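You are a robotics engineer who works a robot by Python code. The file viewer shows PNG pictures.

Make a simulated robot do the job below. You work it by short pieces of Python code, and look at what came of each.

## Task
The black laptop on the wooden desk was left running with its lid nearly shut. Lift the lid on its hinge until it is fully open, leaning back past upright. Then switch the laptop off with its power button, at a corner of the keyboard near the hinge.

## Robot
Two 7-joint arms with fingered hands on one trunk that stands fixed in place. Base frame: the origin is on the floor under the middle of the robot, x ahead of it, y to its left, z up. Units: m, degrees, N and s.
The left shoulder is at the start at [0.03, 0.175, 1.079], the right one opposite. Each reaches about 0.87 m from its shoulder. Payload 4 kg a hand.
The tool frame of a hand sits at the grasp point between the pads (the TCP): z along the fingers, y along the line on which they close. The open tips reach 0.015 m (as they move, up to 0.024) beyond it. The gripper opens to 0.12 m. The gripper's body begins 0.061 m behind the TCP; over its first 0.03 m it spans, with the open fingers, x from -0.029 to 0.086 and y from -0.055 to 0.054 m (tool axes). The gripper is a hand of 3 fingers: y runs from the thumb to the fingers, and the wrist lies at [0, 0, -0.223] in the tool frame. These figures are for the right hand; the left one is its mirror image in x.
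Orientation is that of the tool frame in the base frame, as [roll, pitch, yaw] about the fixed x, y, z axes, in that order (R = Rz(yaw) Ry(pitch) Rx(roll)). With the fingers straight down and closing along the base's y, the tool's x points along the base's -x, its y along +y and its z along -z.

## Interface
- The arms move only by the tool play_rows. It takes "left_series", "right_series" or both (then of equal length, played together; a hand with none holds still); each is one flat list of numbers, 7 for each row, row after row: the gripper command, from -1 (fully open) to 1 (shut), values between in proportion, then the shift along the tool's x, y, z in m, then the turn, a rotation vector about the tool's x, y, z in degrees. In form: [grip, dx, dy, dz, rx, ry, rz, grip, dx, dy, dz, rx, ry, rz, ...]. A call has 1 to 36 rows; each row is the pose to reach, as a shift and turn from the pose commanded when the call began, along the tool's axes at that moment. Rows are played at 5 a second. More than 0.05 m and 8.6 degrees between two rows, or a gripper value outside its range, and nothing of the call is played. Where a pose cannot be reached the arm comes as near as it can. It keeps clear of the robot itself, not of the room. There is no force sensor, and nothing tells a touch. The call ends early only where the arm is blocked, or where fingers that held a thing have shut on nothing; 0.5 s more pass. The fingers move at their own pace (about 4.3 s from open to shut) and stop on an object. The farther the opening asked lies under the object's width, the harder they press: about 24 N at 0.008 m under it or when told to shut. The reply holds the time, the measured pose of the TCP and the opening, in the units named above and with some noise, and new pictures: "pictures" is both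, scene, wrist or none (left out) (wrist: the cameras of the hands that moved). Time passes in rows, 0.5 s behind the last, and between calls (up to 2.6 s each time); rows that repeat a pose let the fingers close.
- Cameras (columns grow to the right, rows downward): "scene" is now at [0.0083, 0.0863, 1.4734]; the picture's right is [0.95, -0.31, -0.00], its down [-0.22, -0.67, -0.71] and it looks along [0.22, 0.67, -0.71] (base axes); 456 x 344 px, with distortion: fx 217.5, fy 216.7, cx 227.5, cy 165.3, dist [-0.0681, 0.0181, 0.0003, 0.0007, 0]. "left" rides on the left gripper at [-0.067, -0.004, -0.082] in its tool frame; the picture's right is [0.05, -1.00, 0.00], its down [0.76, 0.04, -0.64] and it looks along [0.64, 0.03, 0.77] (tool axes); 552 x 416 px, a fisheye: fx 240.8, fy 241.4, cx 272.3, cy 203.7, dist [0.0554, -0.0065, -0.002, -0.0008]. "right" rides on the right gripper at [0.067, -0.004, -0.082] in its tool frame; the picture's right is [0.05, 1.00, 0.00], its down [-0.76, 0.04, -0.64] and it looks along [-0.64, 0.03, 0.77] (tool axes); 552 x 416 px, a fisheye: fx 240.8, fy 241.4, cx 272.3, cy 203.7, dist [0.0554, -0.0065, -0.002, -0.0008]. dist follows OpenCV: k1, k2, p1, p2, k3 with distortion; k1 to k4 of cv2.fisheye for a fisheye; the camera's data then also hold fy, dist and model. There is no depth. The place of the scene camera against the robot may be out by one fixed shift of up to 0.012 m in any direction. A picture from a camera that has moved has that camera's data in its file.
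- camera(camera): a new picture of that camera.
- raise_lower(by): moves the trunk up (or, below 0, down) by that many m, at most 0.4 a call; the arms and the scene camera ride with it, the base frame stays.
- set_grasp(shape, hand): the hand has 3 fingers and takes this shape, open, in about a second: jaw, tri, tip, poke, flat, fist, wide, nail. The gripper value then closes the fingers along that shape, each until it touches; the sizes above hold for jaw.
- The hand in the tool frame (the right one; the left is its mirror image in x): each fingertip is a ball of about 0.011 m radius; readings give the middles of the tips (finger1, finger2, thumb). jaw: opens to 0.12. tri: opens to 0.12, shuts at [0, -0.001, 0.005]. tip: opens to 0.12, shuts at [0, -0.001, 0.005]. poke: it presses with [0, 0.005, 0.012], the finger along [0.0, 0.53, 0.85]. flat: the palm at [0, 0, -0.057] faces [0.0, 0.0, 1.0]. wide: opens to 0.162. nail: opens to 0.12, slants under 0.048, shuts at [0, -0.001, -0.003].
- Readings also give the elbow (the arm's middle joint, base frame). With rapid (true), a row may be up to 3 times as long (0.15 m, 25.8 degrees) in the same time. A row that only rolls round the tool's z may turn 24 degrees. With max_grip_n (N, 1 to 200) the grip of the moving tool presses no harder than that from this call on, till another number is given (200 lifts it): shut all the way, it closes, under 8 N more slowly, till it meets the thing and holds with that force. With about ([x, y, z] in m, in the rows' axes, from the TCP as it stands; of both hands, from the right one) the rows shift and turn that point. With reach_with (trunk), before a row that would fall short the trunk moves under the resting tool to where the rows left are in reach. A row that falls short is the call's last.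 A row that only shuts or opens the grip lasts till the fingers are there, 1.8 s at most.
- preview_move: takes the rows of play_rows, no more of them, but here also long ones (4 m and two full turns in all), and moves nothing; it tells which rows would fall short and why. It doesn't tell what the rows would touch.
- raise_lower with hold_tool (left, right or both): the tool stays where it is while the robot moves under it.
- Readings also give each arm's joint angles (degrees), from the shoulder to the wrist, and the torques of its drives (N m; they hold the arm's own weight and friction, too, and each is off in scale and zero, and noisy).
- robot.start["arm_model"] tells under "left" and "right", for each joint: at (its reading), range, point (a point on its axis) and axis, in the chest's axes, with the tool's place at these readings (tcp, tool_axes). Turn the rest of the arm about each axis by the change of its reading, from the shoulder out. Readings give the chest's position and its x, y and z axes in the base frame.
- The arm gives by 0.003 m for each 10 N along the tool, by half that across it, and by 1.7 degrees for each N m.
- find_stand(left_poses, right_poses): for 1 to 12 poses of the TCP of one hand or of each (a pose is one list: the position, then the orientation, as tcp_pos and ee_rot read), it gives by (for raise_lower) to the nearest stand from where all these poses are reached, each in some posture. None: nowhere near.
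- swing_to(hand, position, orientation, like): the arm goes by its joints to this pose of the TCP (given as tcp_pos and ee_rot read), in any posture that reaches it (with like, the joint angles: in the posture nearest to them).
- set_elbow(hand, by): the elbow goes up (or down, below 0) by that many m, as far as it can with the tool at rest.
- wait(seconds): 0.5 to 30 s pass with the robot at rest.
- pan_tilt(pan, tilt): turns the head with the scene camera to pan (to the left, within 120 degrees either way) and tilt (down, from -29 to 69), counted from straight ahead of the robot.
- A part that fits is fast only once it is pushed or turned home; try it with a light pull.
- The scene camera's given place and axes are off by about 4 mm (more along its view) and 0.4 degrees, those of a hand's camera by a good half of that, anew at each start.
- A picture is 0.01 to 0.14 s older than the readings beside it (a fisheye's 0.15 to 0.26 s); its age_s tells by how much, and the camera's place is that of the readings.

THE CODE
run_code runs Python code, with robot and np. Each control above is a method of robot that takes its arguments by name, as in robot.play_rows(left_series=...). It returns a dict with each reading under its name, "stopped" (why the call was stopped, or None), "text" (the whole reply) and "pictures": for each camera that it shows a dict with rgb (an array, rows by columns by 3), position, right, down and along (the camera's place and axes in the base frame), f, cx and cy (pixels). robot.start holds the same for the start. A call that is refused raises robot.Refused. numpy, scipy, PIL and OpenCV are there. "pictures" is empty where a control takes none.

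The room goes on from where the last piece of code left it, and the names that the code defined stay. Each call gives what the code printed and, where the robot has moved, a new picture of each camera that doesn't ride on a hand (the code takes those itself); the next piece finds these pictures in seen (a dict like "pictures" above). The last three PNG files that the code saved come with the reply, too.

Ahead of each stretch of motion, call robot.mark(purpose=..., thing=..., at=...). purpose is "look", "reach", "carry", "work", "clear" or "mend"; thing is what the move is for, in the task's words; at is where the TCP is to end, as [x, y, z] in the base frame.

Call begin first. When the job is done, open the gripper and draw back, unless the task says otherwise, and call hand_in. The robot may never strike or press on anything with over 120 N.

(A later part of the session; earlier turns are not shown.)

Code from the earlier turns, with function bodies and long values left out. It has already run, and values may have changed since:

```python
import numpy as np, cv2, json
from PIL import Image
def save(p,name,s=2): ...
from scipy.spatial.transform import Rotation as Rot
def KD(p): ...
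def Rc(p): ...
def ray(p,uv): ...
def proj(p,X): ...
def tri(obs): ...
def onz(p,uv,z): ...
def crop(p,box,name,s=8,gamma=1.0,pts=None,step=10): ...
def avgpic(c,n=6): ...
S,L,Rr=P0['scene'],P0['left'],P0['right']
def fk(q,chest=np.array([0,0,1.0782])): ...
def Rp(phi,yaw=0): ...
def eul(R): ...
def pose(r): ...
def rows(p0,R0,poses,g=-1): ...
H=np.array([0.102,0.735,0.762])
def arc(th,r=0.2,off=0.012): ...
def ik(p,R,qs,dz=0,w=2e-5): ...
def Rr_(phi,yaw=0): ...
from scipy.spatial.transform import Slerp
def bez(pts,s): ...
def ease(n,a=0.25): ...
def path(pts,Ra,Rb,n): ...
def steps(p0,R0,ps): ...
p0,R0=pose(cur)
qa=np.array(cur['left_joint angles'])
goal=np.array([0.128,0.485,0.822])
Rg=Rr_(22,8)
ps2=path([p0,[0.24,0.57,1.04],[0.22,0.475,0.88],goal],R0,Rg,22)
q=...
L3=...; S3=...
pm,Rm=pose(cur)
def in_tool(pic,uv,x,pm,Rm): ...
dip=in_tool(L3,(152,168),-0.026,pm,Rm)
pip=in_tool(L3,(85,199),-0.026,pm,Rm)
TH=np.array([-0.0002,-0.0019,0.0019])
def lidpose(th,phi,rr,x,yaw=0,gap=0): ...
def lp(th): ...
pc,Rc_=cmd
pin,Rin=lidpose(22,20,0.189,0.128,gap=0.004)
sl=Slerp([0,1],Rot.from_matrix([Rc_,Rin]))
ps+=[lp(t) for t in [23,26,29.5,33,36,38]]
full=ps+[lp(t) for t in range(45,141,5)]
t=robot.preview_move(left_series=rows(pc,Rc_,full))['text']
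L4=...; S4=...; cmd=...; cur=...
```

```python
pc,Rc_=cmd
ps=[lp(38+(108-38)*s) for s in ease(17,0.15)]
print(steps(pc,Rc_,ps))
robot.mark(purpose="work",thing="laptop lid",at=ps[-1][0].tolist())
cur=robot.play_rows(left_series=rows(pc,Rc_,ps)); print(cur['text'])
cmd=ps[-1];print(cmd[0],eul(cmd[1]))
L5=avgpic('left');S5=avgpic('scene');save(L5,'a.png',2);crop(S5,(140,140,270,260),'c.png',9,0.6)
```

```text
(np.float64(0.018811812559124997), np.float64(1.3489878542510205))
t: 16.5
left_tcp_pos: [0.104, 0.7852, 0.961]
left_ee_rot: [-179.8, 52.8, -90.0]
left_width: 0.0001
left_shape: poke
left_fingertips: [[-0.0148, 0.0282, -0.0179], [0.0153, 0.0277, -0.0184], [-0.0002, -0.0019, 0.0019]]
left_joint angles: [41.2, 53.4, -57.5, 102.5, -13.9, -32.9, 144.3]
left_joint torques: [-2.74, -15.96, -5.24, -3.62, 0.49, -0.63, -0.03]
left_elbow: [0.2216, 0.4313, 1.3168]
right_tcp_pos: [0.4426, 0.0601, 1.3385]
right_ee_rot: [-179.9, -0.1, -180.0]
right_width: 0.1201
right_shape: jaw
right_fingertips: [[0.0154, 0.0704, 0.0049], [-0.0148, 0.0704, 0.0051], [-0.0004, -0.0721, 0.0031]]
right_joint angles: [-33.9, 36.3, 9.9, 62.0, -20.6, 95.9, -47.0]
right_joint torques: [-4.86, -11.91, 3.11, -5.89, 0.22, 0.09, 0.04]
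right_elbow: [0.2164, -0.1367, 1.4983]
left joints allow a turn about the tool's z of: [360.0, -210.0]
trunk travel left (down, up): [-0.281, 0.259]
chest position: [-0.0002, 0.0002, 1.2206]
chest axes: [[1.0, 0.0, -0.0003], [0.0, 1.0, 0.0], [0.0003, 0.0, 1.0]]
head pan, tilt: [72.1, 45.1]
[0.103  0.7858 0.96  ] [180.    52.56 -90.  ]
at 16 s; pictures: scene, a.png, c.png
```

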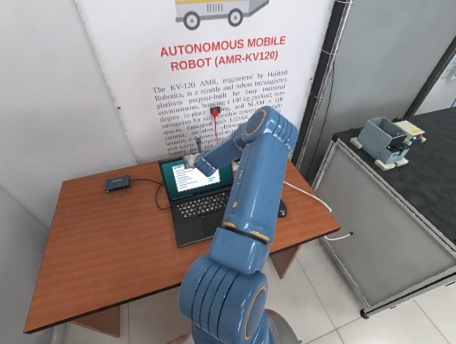

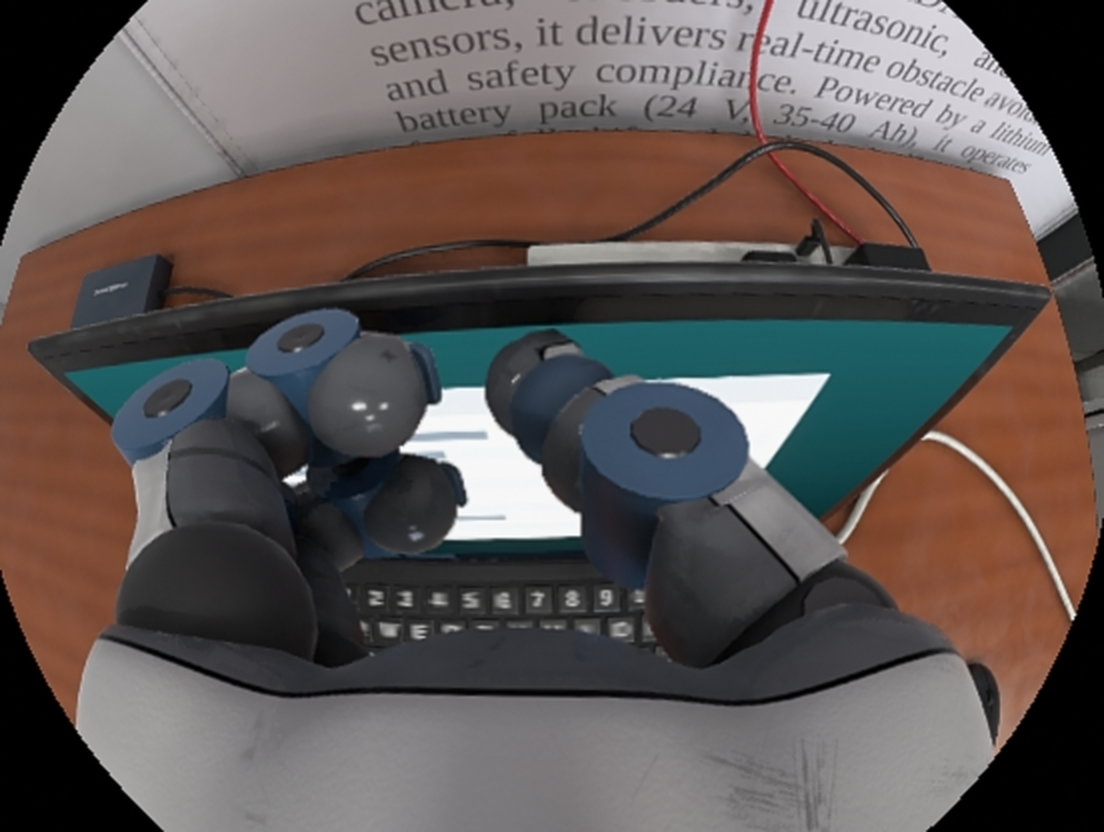

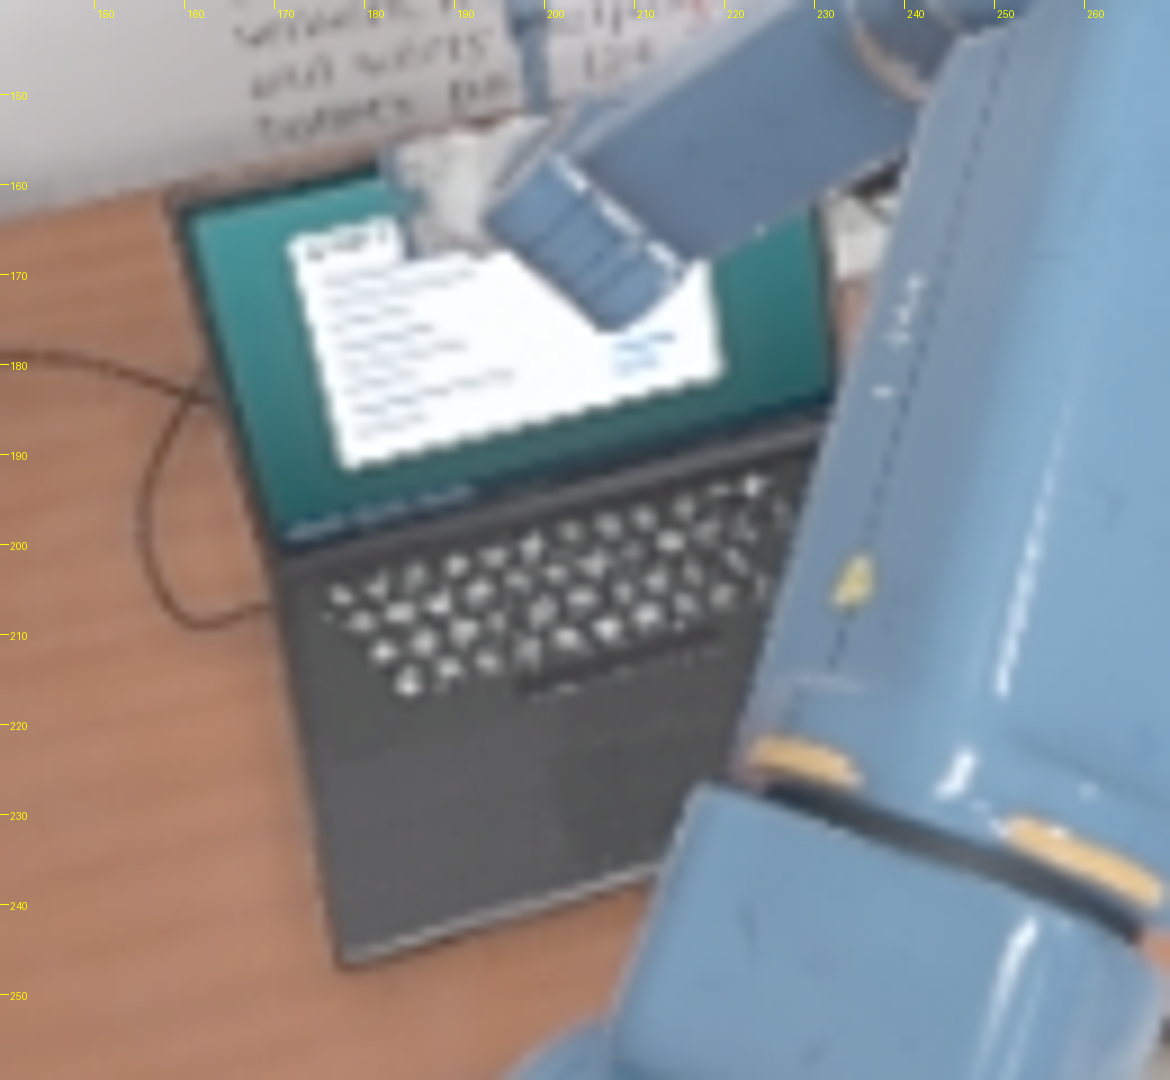

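```python
def ortho(p,xr,yr,z,res=0.001):
    xs=np.arange(xr[0],xr[1],res);ys=np.arange(yr[1],yr[0],-res)
    X,Y=np.meshgrid(xs,ys);uv=proj(p,np.c_[X.ravel(),Y.ravel(),np.full(X.size,z)]).reshape(*X.shape,2).astype(np.float32)
    return cv2.remap(p['rgb'],uv[...,0],uv[...,1],cv2.INTER_CUBIC)
def shift(pa,pb,xr,yr,z):
    a=ortho(pa,xr,yr,z)[...,0].astype(np.float32);b=ortho(pb,xr,yr,z)[...,0].astype(np.float32)
    try:
        cc,w=cv2.findTransformECC(a,b,np.eye(2,3,dtype=np.float32),cv2.MOTION_TRANSLATION,(3,200,1e-6),None,5)
        return np.array([w[0,2],-w[1,2]]),cc
    except cv2.error: return np.array([99,99.]),0
def baseshift(pb):
    s,cc=shift(S4,pb,(-0.11,-0.01),(0.475,0.57),0.755); s0,c0=shift(S4,pb,(-0.42,-0.2),(0.84,1.0),0.76)
    return s-s0,cc,c0
print(baseshift(S5))
th=108
log={}
while th<128:
    pc,Rc_=cmd
    ps=[lp(th+2.5),lp(th+5)]; th+=5
    robot.mark(purpose="work",thing="laptop lid",at=ps[-1][0].tolist())
    cur=robot.play_rows(left_series=rows(pc,Rc_,ps),pictures='both'); cmd=ps[-1]
    log[th]=cur
    b=baseshift(cur['pictures']['scene'])
    print(th,cur['t'],cur['stopped'],b,np.array(cur['left_tcp_pos'])-cmd[0],cur['left_fingertips'][2],cur['left_joint torques'])
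    if cur['stopped'] or np.linalg.norm(b[0])>1.2 or b[1]<0.97 or np.linalg.norm(np.array(cur['left_tcp_pos'])-cmd[0])>0.0035 or np.linalg.norm(np.array(cur['left_fingertips'][2])-TH)>0.003: break
L6=avgpic('left');S6=avgpic('scene');save(L6,'a.png',2);crop(S6,(140,140,270,260),'c.png',9,0.6)
print(baseshift(S6))
```

```text
(array([-0.6654, -0.2075], dtype=float32), 0.9864969654452258, 0.9952406125515038)
113 17.4 None (array([-0.6355, -0.0487], dtype=float32), 0.9928886120556283, 0.9885722607820825) [ 0.0003 -0.0013 -0.0001] [-0.0004, 0.0004, 0.001] [-2.76, -17.11, -5.53, -3.84, 0.26, -0.39, 0.03]
118 18.2 None (array([-0.4058, -0.3276], dtype=float32), 0.9924109255987589, 0.9932203429482873) [-0.0006 -0.0001  0.0012] [-0.0004, 0.0004, 0.001] [-2.06, -18.67, -4.76, -4.47, 0.26, -0.45, 0.03]
123 19.0 None (array([-0.1094, -0.9062], dtype=float32), 0.9879044163428276, 0.9946215145402828) [0.0001 0.0004 0.0014] [-0.0003, -0.0001, 0.0017] [-1.7, -18.54, -3.9, -5.18, 0.15, -0.38, 0.06]
128 19.9 None (array([-1.146, -4.282], dtype=float32), 0.9662546346336985, 0.993525322441419) [ 0.0006 -0.0021  0.0012] [0.0009, 0.0, 0.0013] [-1.14, -19.66, -3.27, -6.23, 0.1, -0.61, -0.01]
(array([-1.2353, -4.2452], dtype=float32), 0.965706141744581, 0.9937347025633859)
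at 20 s; pictures: scene, a.png, c.png
```

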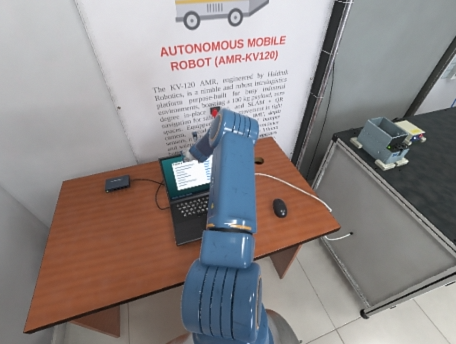

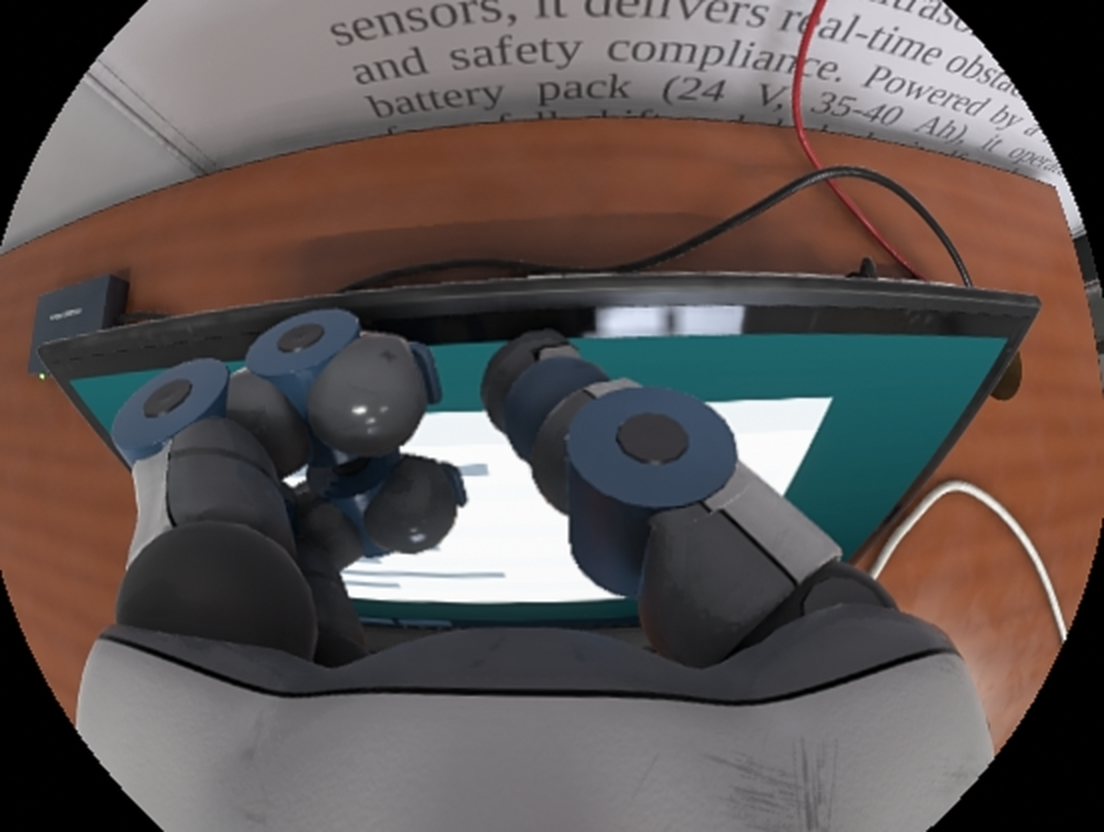

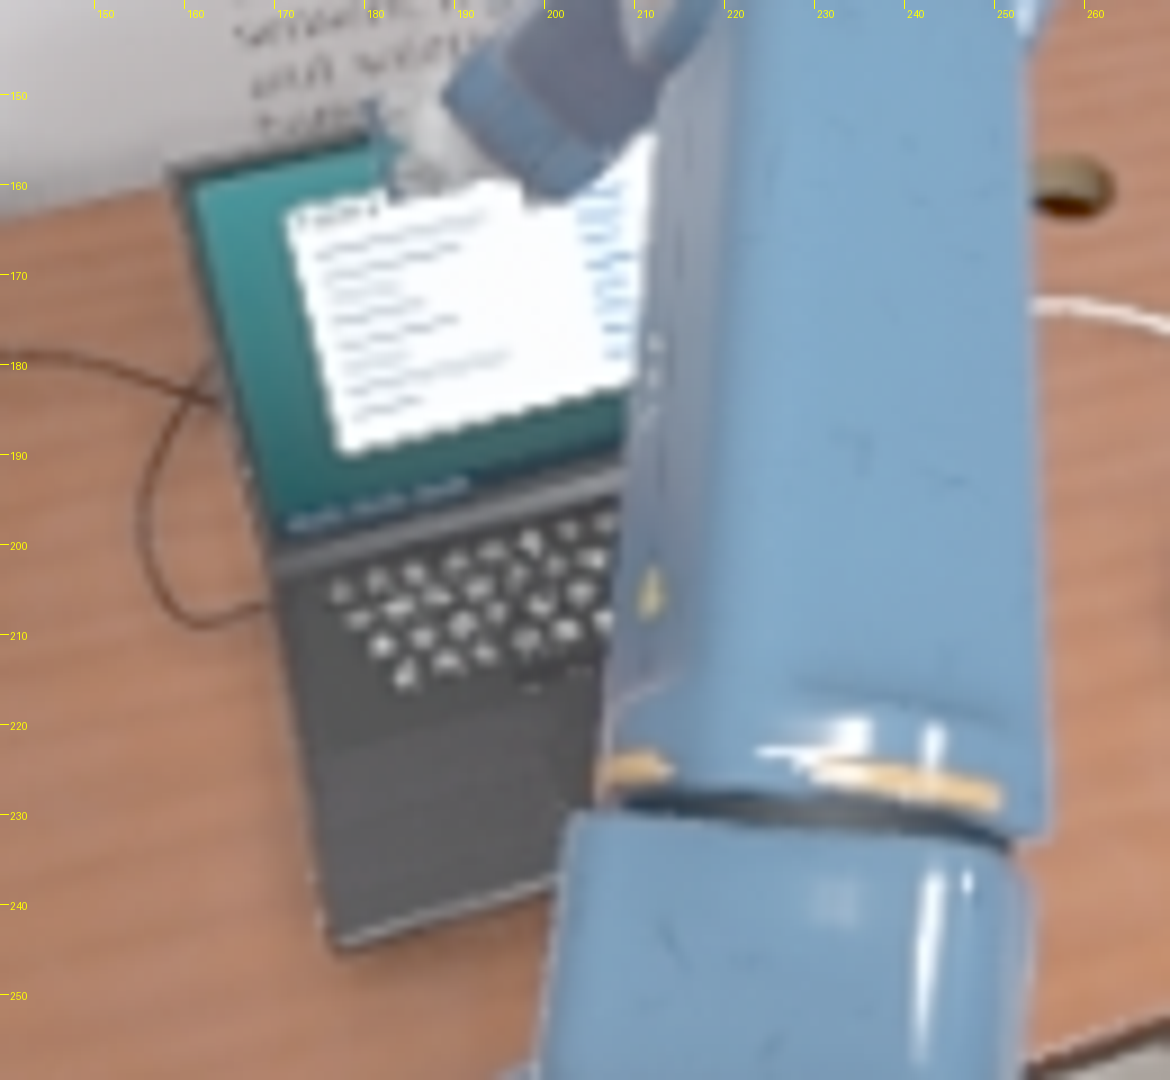

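```python
pics=[S4,S5]+[log[t]['pictures']['scene'] for t in [113,118,123]]+[S6]
ims=[ortho(p,(-0.10,0.04),(0.48,0.76),0.757,0.0005) for p in pics]
im=np.hstack(ims); im=((im/255.)**0.6*255).astype(np.uint8)
for y in [0.515,0.64,0.70]:
    im[int((0.76-y)/0.0005),::6]=[0,255,0]
Image.fromarray(im).save('a.png')
for p in pics:
    o=ortho(p,(-0.045,0.02),(0.49,0.56),0.757,0.00025).astype(float)
    pr=o[...,2].mean(1); ys=0.56-0.00025*np.arange(len(pr))
    red=(o[...,0]/(o[...,2]+5)).mean(1); m=(red[:40].mean()+red[-40:].mean())/2
    print('highlight y',ys[np.argmax(pr)].round(4),'edge y',ys[np.argmax(red>m)].round(4))
# lid angle from the hand camera: top corners, known width
def lidtop(p,ul,ur):
    a,da=ray(p,ul);b,db=ray(p,ur)
    return a+da*(-0.0615-a[0])/da[0], b+db*(0.2645-b[0])/db[0]
for p,ul,ur in [(L5,(14,172),(525,145.5)),(L6,(18.5,173.5),(520,149.5))]:
    A,B=lidtop(p,ul,ur);M=(A+B)/2;print(A,B,np.degrees(np.arctan2(M[2]-H[2],-(M[1]-H[1]))),np.linalg.norm((M-H)[1:]))
```

```text
highlight y 0.5168 edge y 0.5108
highlight y 0.5173 edge y 0.5108
highlight y 0.517 edge y 0.5108
highlight y 0.517 edge y 0.5105
highlight y 0.5175 edge y 0.5108
highlight y 0.5252 edge y 0.518
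[-0.0615  0.8078  0.9759] [0.2645 0.8119 0.9693] 109.56457256517471 0.22350262749174232
[-0.0615  0.872   0.9401] [0.2645 0.875  0.9319] 128.51833141437038 0.2224475696785858
at 20 s; pictures: a.png
```

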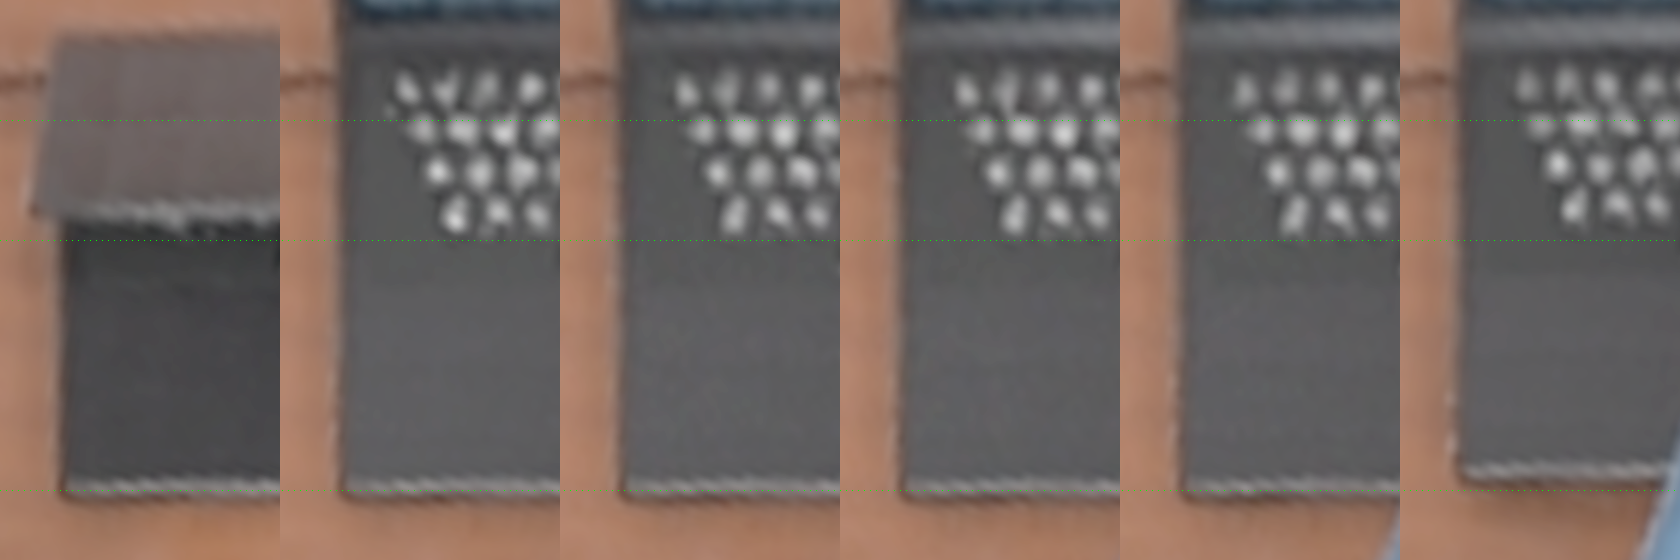

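```python
Rb=Rr_(67)@Rot.from_euler('x',-18,degrees=True).as_matrix(); print(Rb)
feat=[(TH,0.011),(np.array([-0.0153,0.027,-0.017]),0.011),(np.array([0.0153,0.027,-0.017]),0.011)]
for sx in (-1,1):
    for c in (dip,pip):
        for a in np.arange(0,360,30): feat.append((np.array([sx*0.027,c[1]+0.0105*np.cos(np.radians(a)),c[2]+0.0105*np.sin(np.radians(a))]),0))
for x in (-0.088,):
    for y in (-0.02,0.02): feat.append((np.array([x,y,-0.065]),0))
for x in (-0.03,0.03):
    for y in (-0.055,0.055): feat.append((np.array([x,y,-0.061]),0))
mn=np.array([0,-np.sin(np.radians(124)),-np.cos(np.radians(124))])
def clear(p,R):
    X=np.array([p+R@f for f,r in feat]);rr=np.array([r for f,r in feat])
    dl=(X-H)@mn-rr; db=X[:,2]-0.757-rr
    return np.array([dl[0],dl[1:].min(),db[0],db[1:].min()])
print(clear(np.array([0.245,0.715,0.77]),Rb))
pc,Rc_=cmd
ps=[lp(t) for t in [127,125.7,124.5,123.3,121.5]]
hov=np.array([0.24,0.69,0.835])
ps+=path([ps[-1][0],[0.115,0.76,0.97],[0.225,0.68,0.90],hov],ps[-1][1],Rb,12)
for p,R in ps: print(p,clear(p,R))
print(steps(pc,Rc_,ps))
t=robot.preview_move(left_series=rows(pc,Rc_,ps+[(np.array([0.25,0.72,0.765]),Rb)]))['text'];print(t)
if t.startswith('every row'):
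    robot.mark(purpose="reach",thing="laptop power button",at=hov.tolist())
    cur=robot.play_rows(left_series=rows(pc,Rc_,ps)); print(cur['text'])
    cmd=ps[-1]
    L7=avgpic('left');S7=avgpic('scene');save(L7,'a.png',2);crop(S7,(140,140,270,260),'c.png',9,0.6)
```

```text
[[ 0.     -0.9511 -0.309 ]
 [-0.9205 -0.1207  0.3716]
 [-0.3907  0.2845 -0.8755]]
[ 0.0079  0.0173 -0.0001  0.0145]
[0.103  0.8475 0.9327] [-0.0107 -0.0015  0.1635  0.1568]
[0.103  0.8436 0.9352] [-0.0061  0.0034  0.166   0.1591]
[0.103  0.8399 0.9374] [-0.0018  0.0078  0.1683  0.1612]
[0.103  0.8362 0.9396] [0.0025 0.0123 0.1705 0.1632]
[0.103  0.8306 0.9427] [0.0089 0.019  0.1736 0.1661]
[0.1038 0.8267 0.9441] [0.0129 0.023  0.175  0.1679]
[0.1072 0.8148 0.9472] [0.0245 0.0346 0.178  0.172 ]
[0.1163 0.795  0.9487] [0.0417 0.0519 0.1794 0.1754]
[0.1315 0.7717 0.9451] [0.0589 0.0691 0.1757 0.174 ]
[0.1501 0.7498 0.9364] [0.0722 0.0824 0.1669 0.1676]
[0.1704 0.7301 0.9235] [0.0813 0.0915 0.1538 0.157 ]
[0.1907 0.7133 0.9071] [0.086  0.0961 0.1373 0.1431]
[0.2096 0.7004 0.8881] [0.0861 0.0961 0.1182 0.1266]
[0.2255 0.692  0.8674] [0.0814 0.0913 0.0975 0.1084]
[0.2352 0.6892 0.8495] [0.0738 0.0834 0.0794 0.0924]
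[0.2391 0.6895 0.8386] [0.0674 0.0768 0.0685 0.0827]
[0.24  0.69  0.835] [0.065  0.0744 0.0649 0.0795]
(np.float64(0.031113744092967393), np.float64(3.4285053943769483))
every row is in reach
left fingertips at the last pose, as now bent (base frame): [[0.229, 0.724, 0.796], [0.229, 0.697, 0.784], [0.25, 0.721, 0.766]]
t: 23.8
left_tcp_pos: [0.2407, 0.6902, 0.8372]
left_ee_rot: [162.3, 23.1, -90.0]
left_width: 0.0001
left_shape: poke
left_fingertips: [[-0.0148, 0.0282, -0.0179], [0.0153, 0.0277, -0.0184], [-0.0003, -0.001, 0.0019]]
left_joint angles: [35.9, 64.2, -41.8, 76.7, -10.1, 23.9, 146.1]
left_joint torques: [-4.15, -18.29, -3.69, -4.33, -0.21, 0.13, 0.04]
left_elbow: [0.2688, 0.4055, 1.2629]
right_tcp_pos: [0.4433, 0.0609, 1.3394]
right_ee_rot: [-179.9, -0.1, -180.0]
right_width: 0.1201
right_shape: jaw
right_fingertips: [[0.0154, 0.0704, 0.0049], [-0.0148, 0.0704, 0.0051], [-0.0004, -0.0721, 0.0031]]
right_joint angles: [-33.9, 36.3, 9.9, 62.0, -20.6, 95.9, -47.0]
right_joint torques: [-5.06, -11.78, 2.88, -6.12, 0.21, 0.07, -0.09]
right_elbow: [0.2134, -0.1385, 1.4949]
left joints allow a turn about the tool's z of: [350.0, -70.0]
trunk travel left (down, up): [-0.281, 0.259]
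chest position: [-0.0, 0.0009, 1.2205]
chest axes: [[1.0, 0.0, -0.0003], [0.0, 1.0, 0.0], [0.0003, 0.0, 1.0]]
head pan, tilt: [72.1, 45.1]
at 24 s; pictures: scene, a.png, c.png
```

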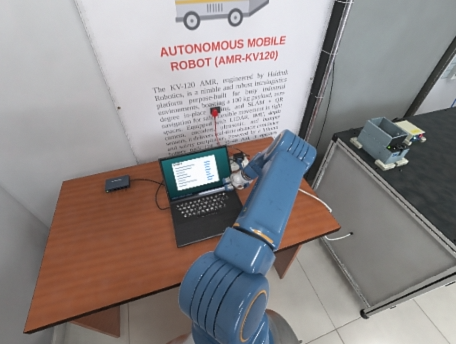

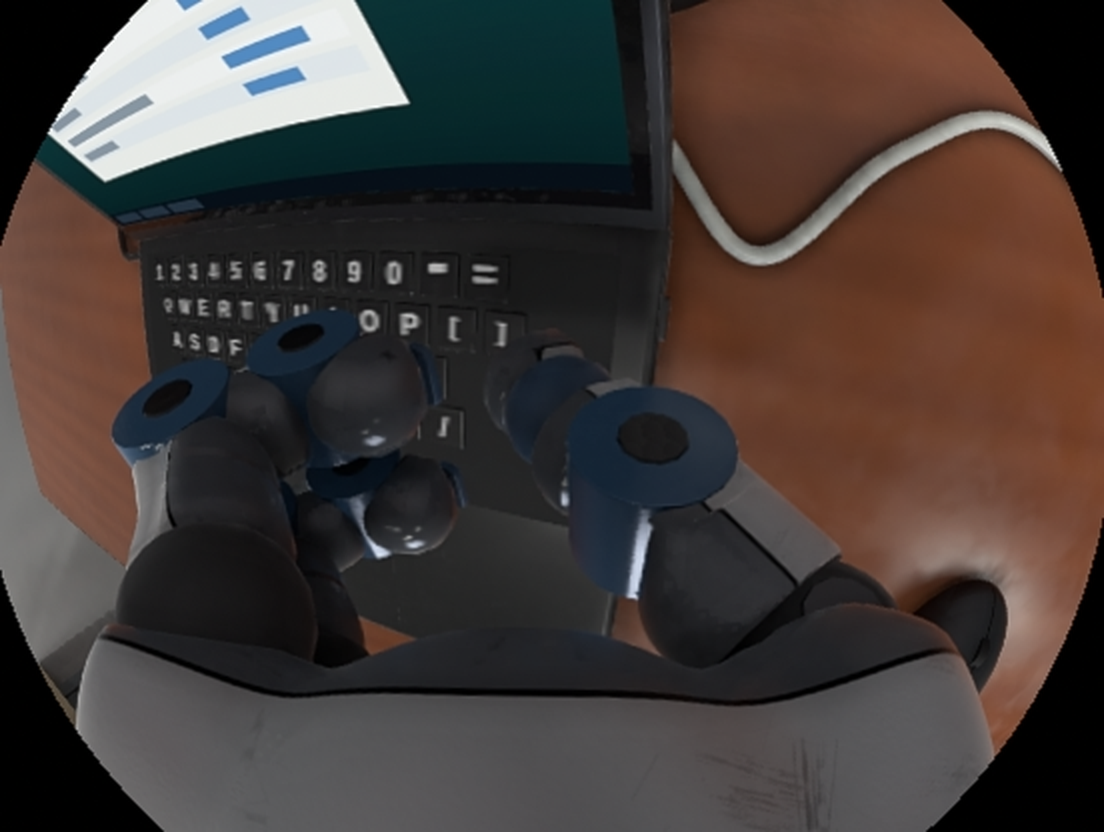

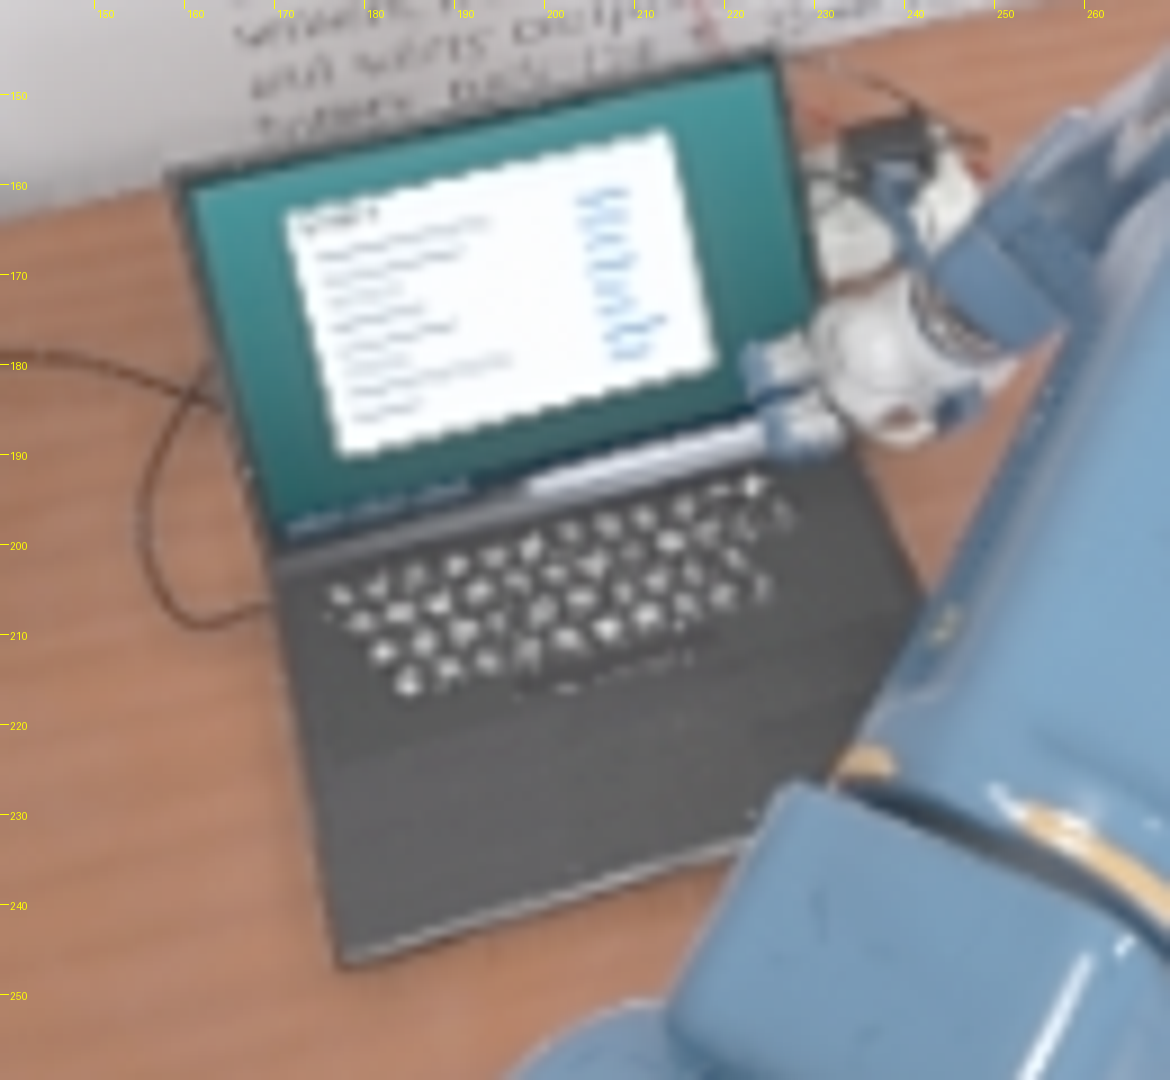

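```python
def avgf(c,n):
    ps=[robot.camera(camera=c)['pictures'][c] for i in range(n)]
    p=dict(ps[-1]); p['rgb']=np.mean([q['rgb'] for q in ps],0).astype(np.float32)
    for k in ['position','right','down','along']: p[k]=np.mean([q[k] for q in ps],0)
    return p
def stretch(p,a,b):
    q=dict(p);q['rgb']=np.clip((p['rgb'].astype(float)-a)/(b-a)*255,0,255).astype(np.uint8);return q
L7f=avgf('left',20);S7f=avgf('scene',20)
print(L7f['rgb'][110:160,250:330].mean(),L7f['rgb'][110:160,250:330].std(),S7f['rgb'][203:215,172:176].mean())
crop(stretch(L7f,10,70),(200,85,350,205),'a.png',8)
crop(stretch(L7f,10,90),(45,90,145,190),'b.png',10)
crop(stretch(S7f,20,80),(160,180,250,235),'c.png',13)
```

```text
26.9676 3.7398074 42.103474
at 24 s; pictures: a.png, b.png, c.png
```

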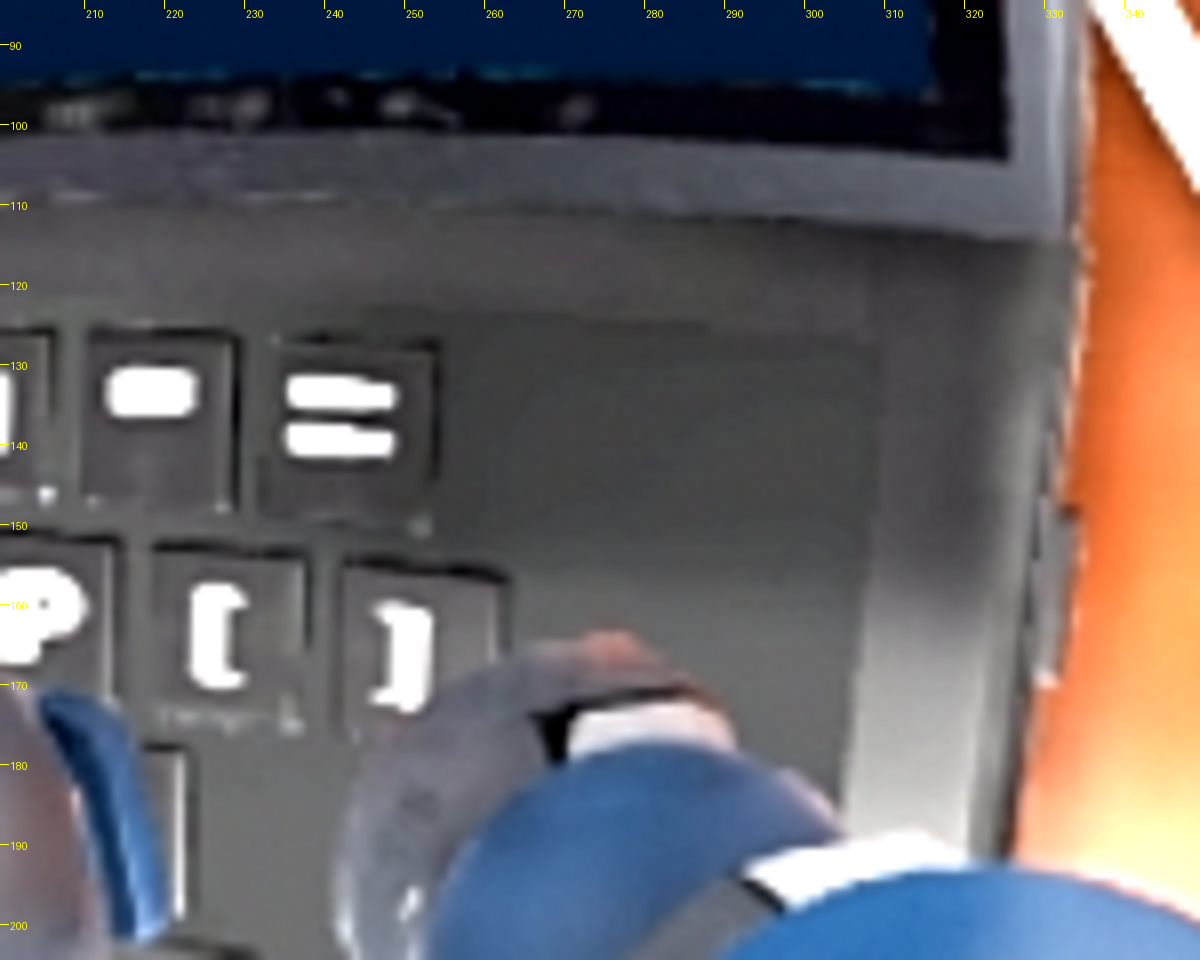

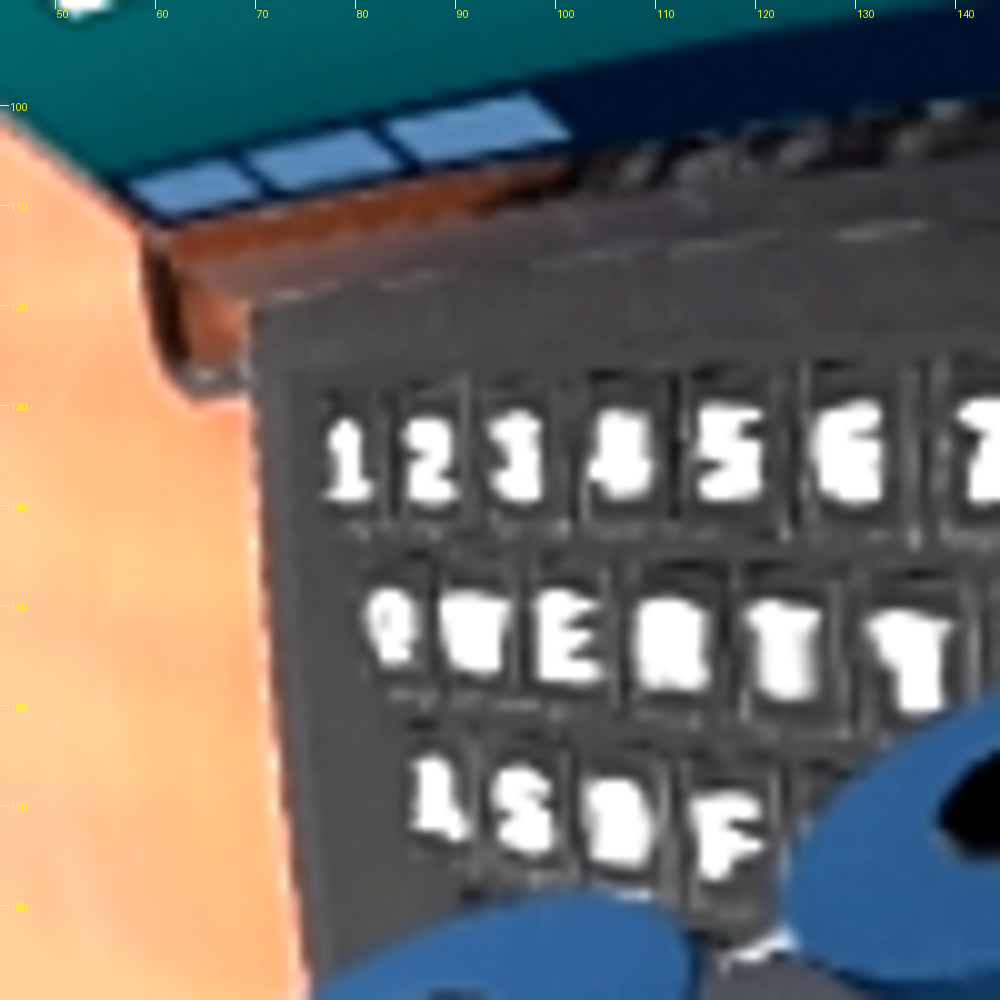

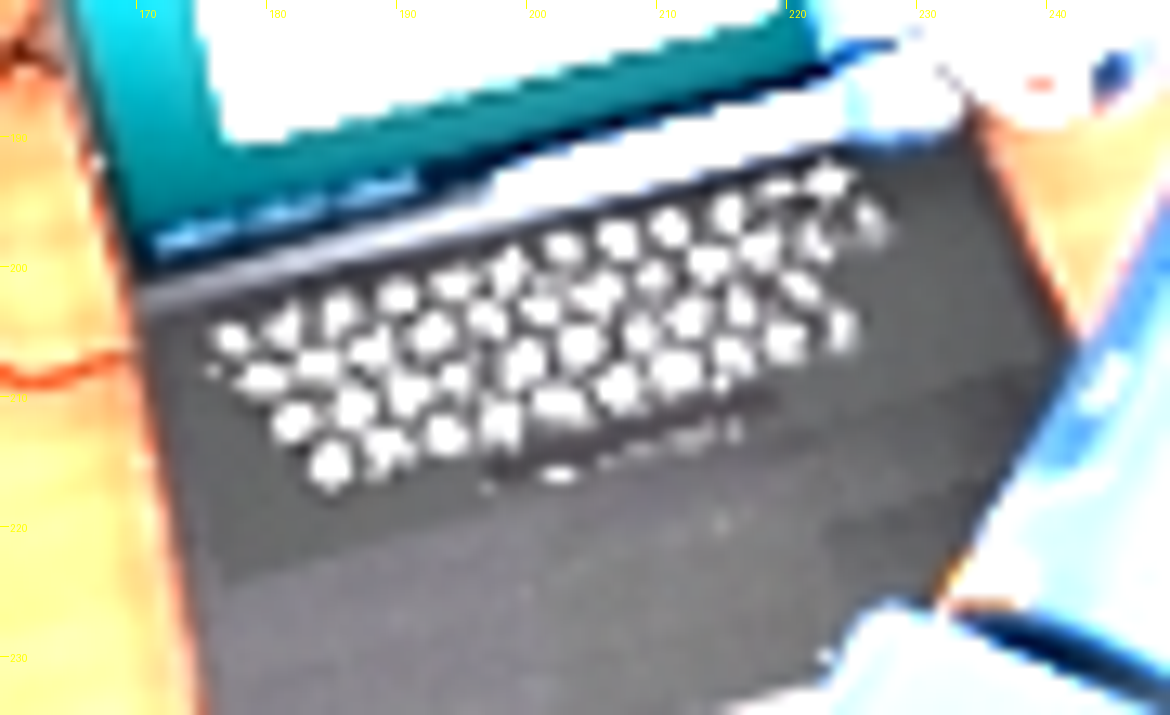

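```python
crop(stretch(L7f,10,110),(290,100,360,200),'a.png',11)
R7f=avgf('right',12)
uv=proj(R7f,[[0.265,0.70,0.755],[0.265,0.517,0.755]]);print(uv)
crop(stretch(R7f,0,180),(400,0,520,80),'b.png',10,0.8)
o=ortho(stretch(L7f,10,90),(-0.09,0.30),(0.60,0.77),0.757,0.0003);Image.fromarray(o).save('c.png')
print(L7f['position'])
for uv in [(329.5,148),(334,148.5),(332,170),(328,170),(335,120),(326.5,190),(242,136),(197,136),(79,136)]: print(uv,onz(L7f,uv,0.755))
print(tri([(L7f,(177,136)),(L5,(303,299))]),tri([(L7f,(144,135.5)),(L5,(268.7,300))]),tri([(L7f,(96.5,135.5)),(L5,(202.5,299.5))]))
```

```text
[[485.7539  43.2503]
 [441.9533  23.3889]]
[0.2706 0.7211 0.9324]
(329.5, 148) [0.2588 0.7102 0.755 ]
(334, 148.5) [0.2621 0.7103 0.755 ]
(332, 170) [0.2625 0.6945 0.755 ]
(328, 170) [0.2596 0.6941 0.755 ]
(335, 120) [0.2606 0.7307 0.755 ]
(326.5, 190) [0.2603 0.679  0.755 ]
(242, 136) [0.1899 0.7131 0.755 ]
(197, 136) [0.1468 0.7111 0.755 ]
(79, 136) [-0.0535  0.7108  0.755 ]
(array([0.1321, 0.7097, 0.7648]), [0.0014696596453416418, 0.0014696596453416294]) (array([0.0903, 0.7097, 0.7645]), [0.001242481801634529, 0.0012424818016344762]) (array([0.0068, 0.7099, 0.7647]), [0.0014389845544874004, 0.001438984554487384])
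at 24 s; pictures: a.png, b.png, c.png
```

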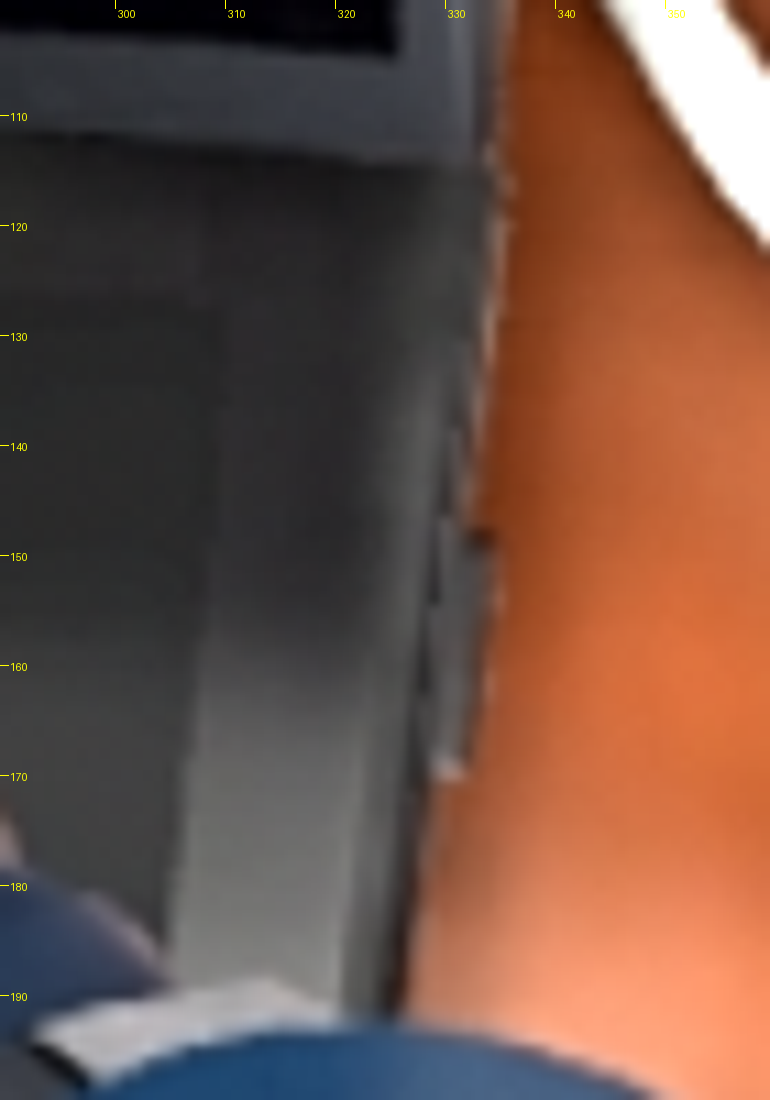

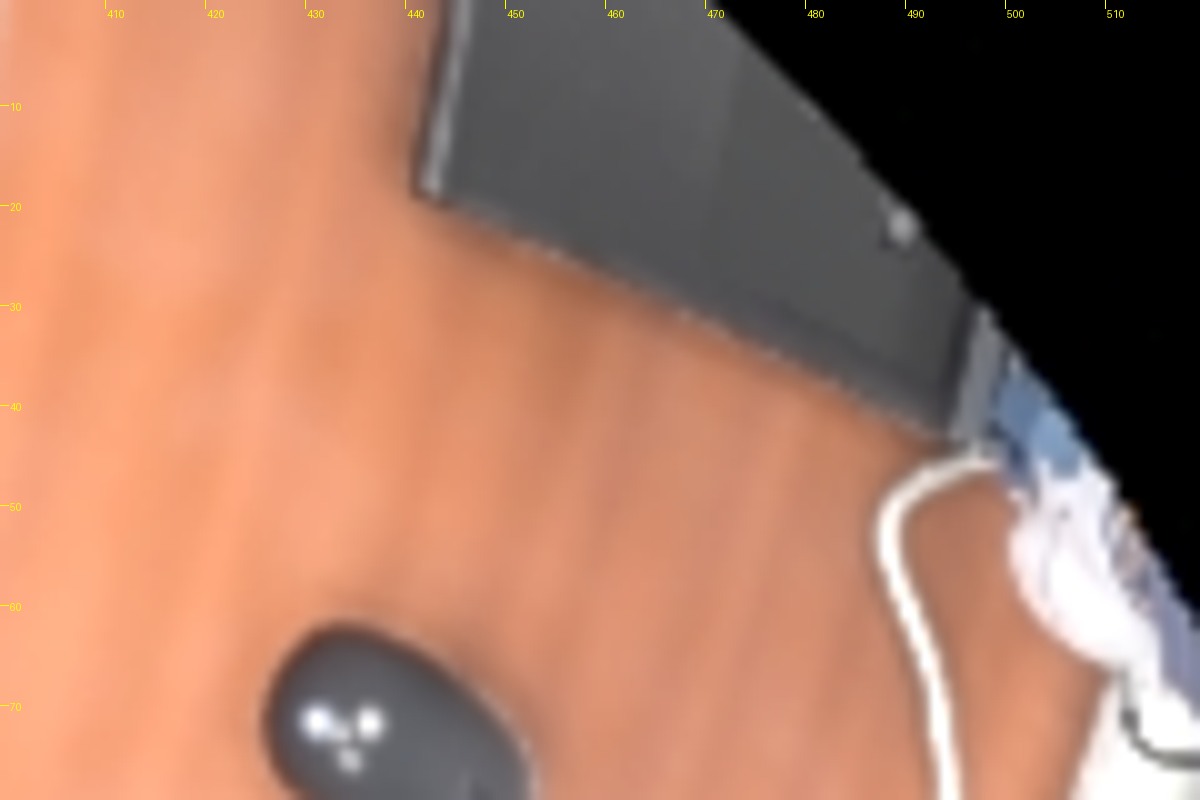

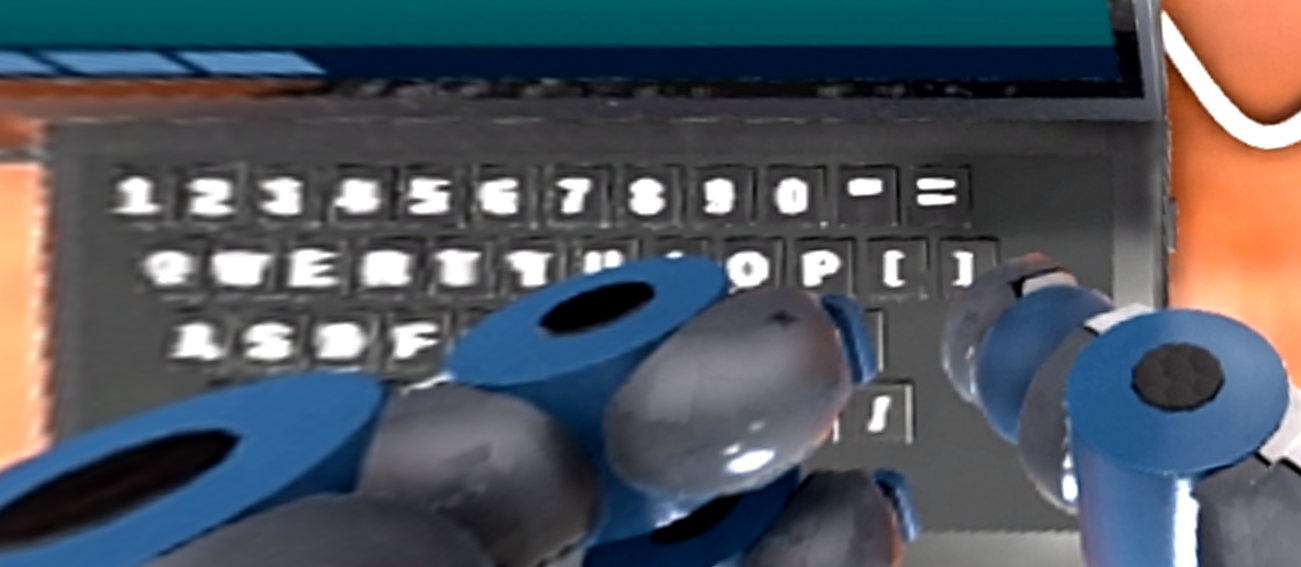

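```python
pm,Rm=pose(cur)
print('thumb tip proj',proj(L7f,pm+Rm@np.array(cur['left_fingertips'][2])),'f1',proj(L7f,pm+Rm@np.array(cur['left_fingertips'][0])),'f2',proj(L7f,pm+Rm@np.array(cur['left_fingertips'][1])))
for x in (-0.011,-0.013,-0.015): print(x,in_tool(L7f,(326,219),x,pm,Rm),in_tool(L7f,(368,224),x,pm,Rm),in_tool(L7f,(283,224),x,pm,Rm),in_tool(L7f,(326,253),x,pm,Rm),in_tool(L7f,(316,298),-x,pm,Rm))
for uv in [(420,277),(370,231),(318,191),(289,174),(277,164),(447,300)]: print(uv,in_tool(L7f,uv,0,pm,Rm))
print('hole',tri([(L3,(464.5,51)),(L4,(448.5,75.3)),(Rr,(528.5,126.5))]))
print('hole',tri([(L3,(464.5,51)),(L4,(448.5,75.3))]))
print('far right corner',tri([(L4,(466,45.5)),(L5,(504.5,89.5)),(L6,(527,92))]))
crop(L3,(230,150,440,330),'a.png',6,0.7)
ims=[ortho(p,(0.18,0.50),(0.66,0.92),0.750,0.0006) for p in [L,L4,L5,L6,L7,S3]]
im=np.vstack([np.hstack(ims[:3]),np.hstack(ims[3:])]);Image.fromarray(im).save('b.png')
```

```text
thumb tip proj [[270.004  197.0675]] f1 [[184.9769 203.4671]] f2 [[206.0443 257.2941]]
-0.011 [-0.011  -0.0203 -0.0244] [-0.011  -0.0339 -0.0278] [-0.011  -0.006  -0.0259] [-0.011  -0.018  -0.0384] [ 0.011  -0.0166 -0.0411]
-0.013 [-0.013  -0.0197 -0.0265] [-0.013  -0.0328 -0.0297] [-0.013  -0.006  -0.0279] [-0.013  -0.0176 -0.04  ] [ 0.013  -0.0169 -0.0401]
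-0.015 [-0.015  -0.0192 -0.0286] [-0.015  -0.0318 -0.0317] [-0.015  -0.006  -0.0299] [-0.015  -0.0171 -0.0415] [ 0.015  -0.0172 -0.039 ]
(420, 277) [ 0.     -0.0512 -0.0434]
(370, 231) [ 0.     -0.0392 -0.0209]
(318, 191) [ 0.     -0.0227  0.0053]
(289, 174) [ 0.     -0.0103  0.0202]
(277, 164) [ 0.     -0.0045  0.0304]
(447, 300) [ 0.     -0.0577 -0.0535]
hole (array([0.453 , 0.8823, 0.7522]), [0.0011762062066743384, 0.000513680321765009, 0.0010903084093450977])
hole (array([0.4561, 0.8857, 0.7501]), [0.0006241349755449588, 0.0006241349755448152])
far right corner (array([0.6387, 1.0781, 0.7483]), [0.0016880176488661119, 0.000885553265243501, 0.002327951897011005])
at 24 s; pictures: a.png, b.png
```

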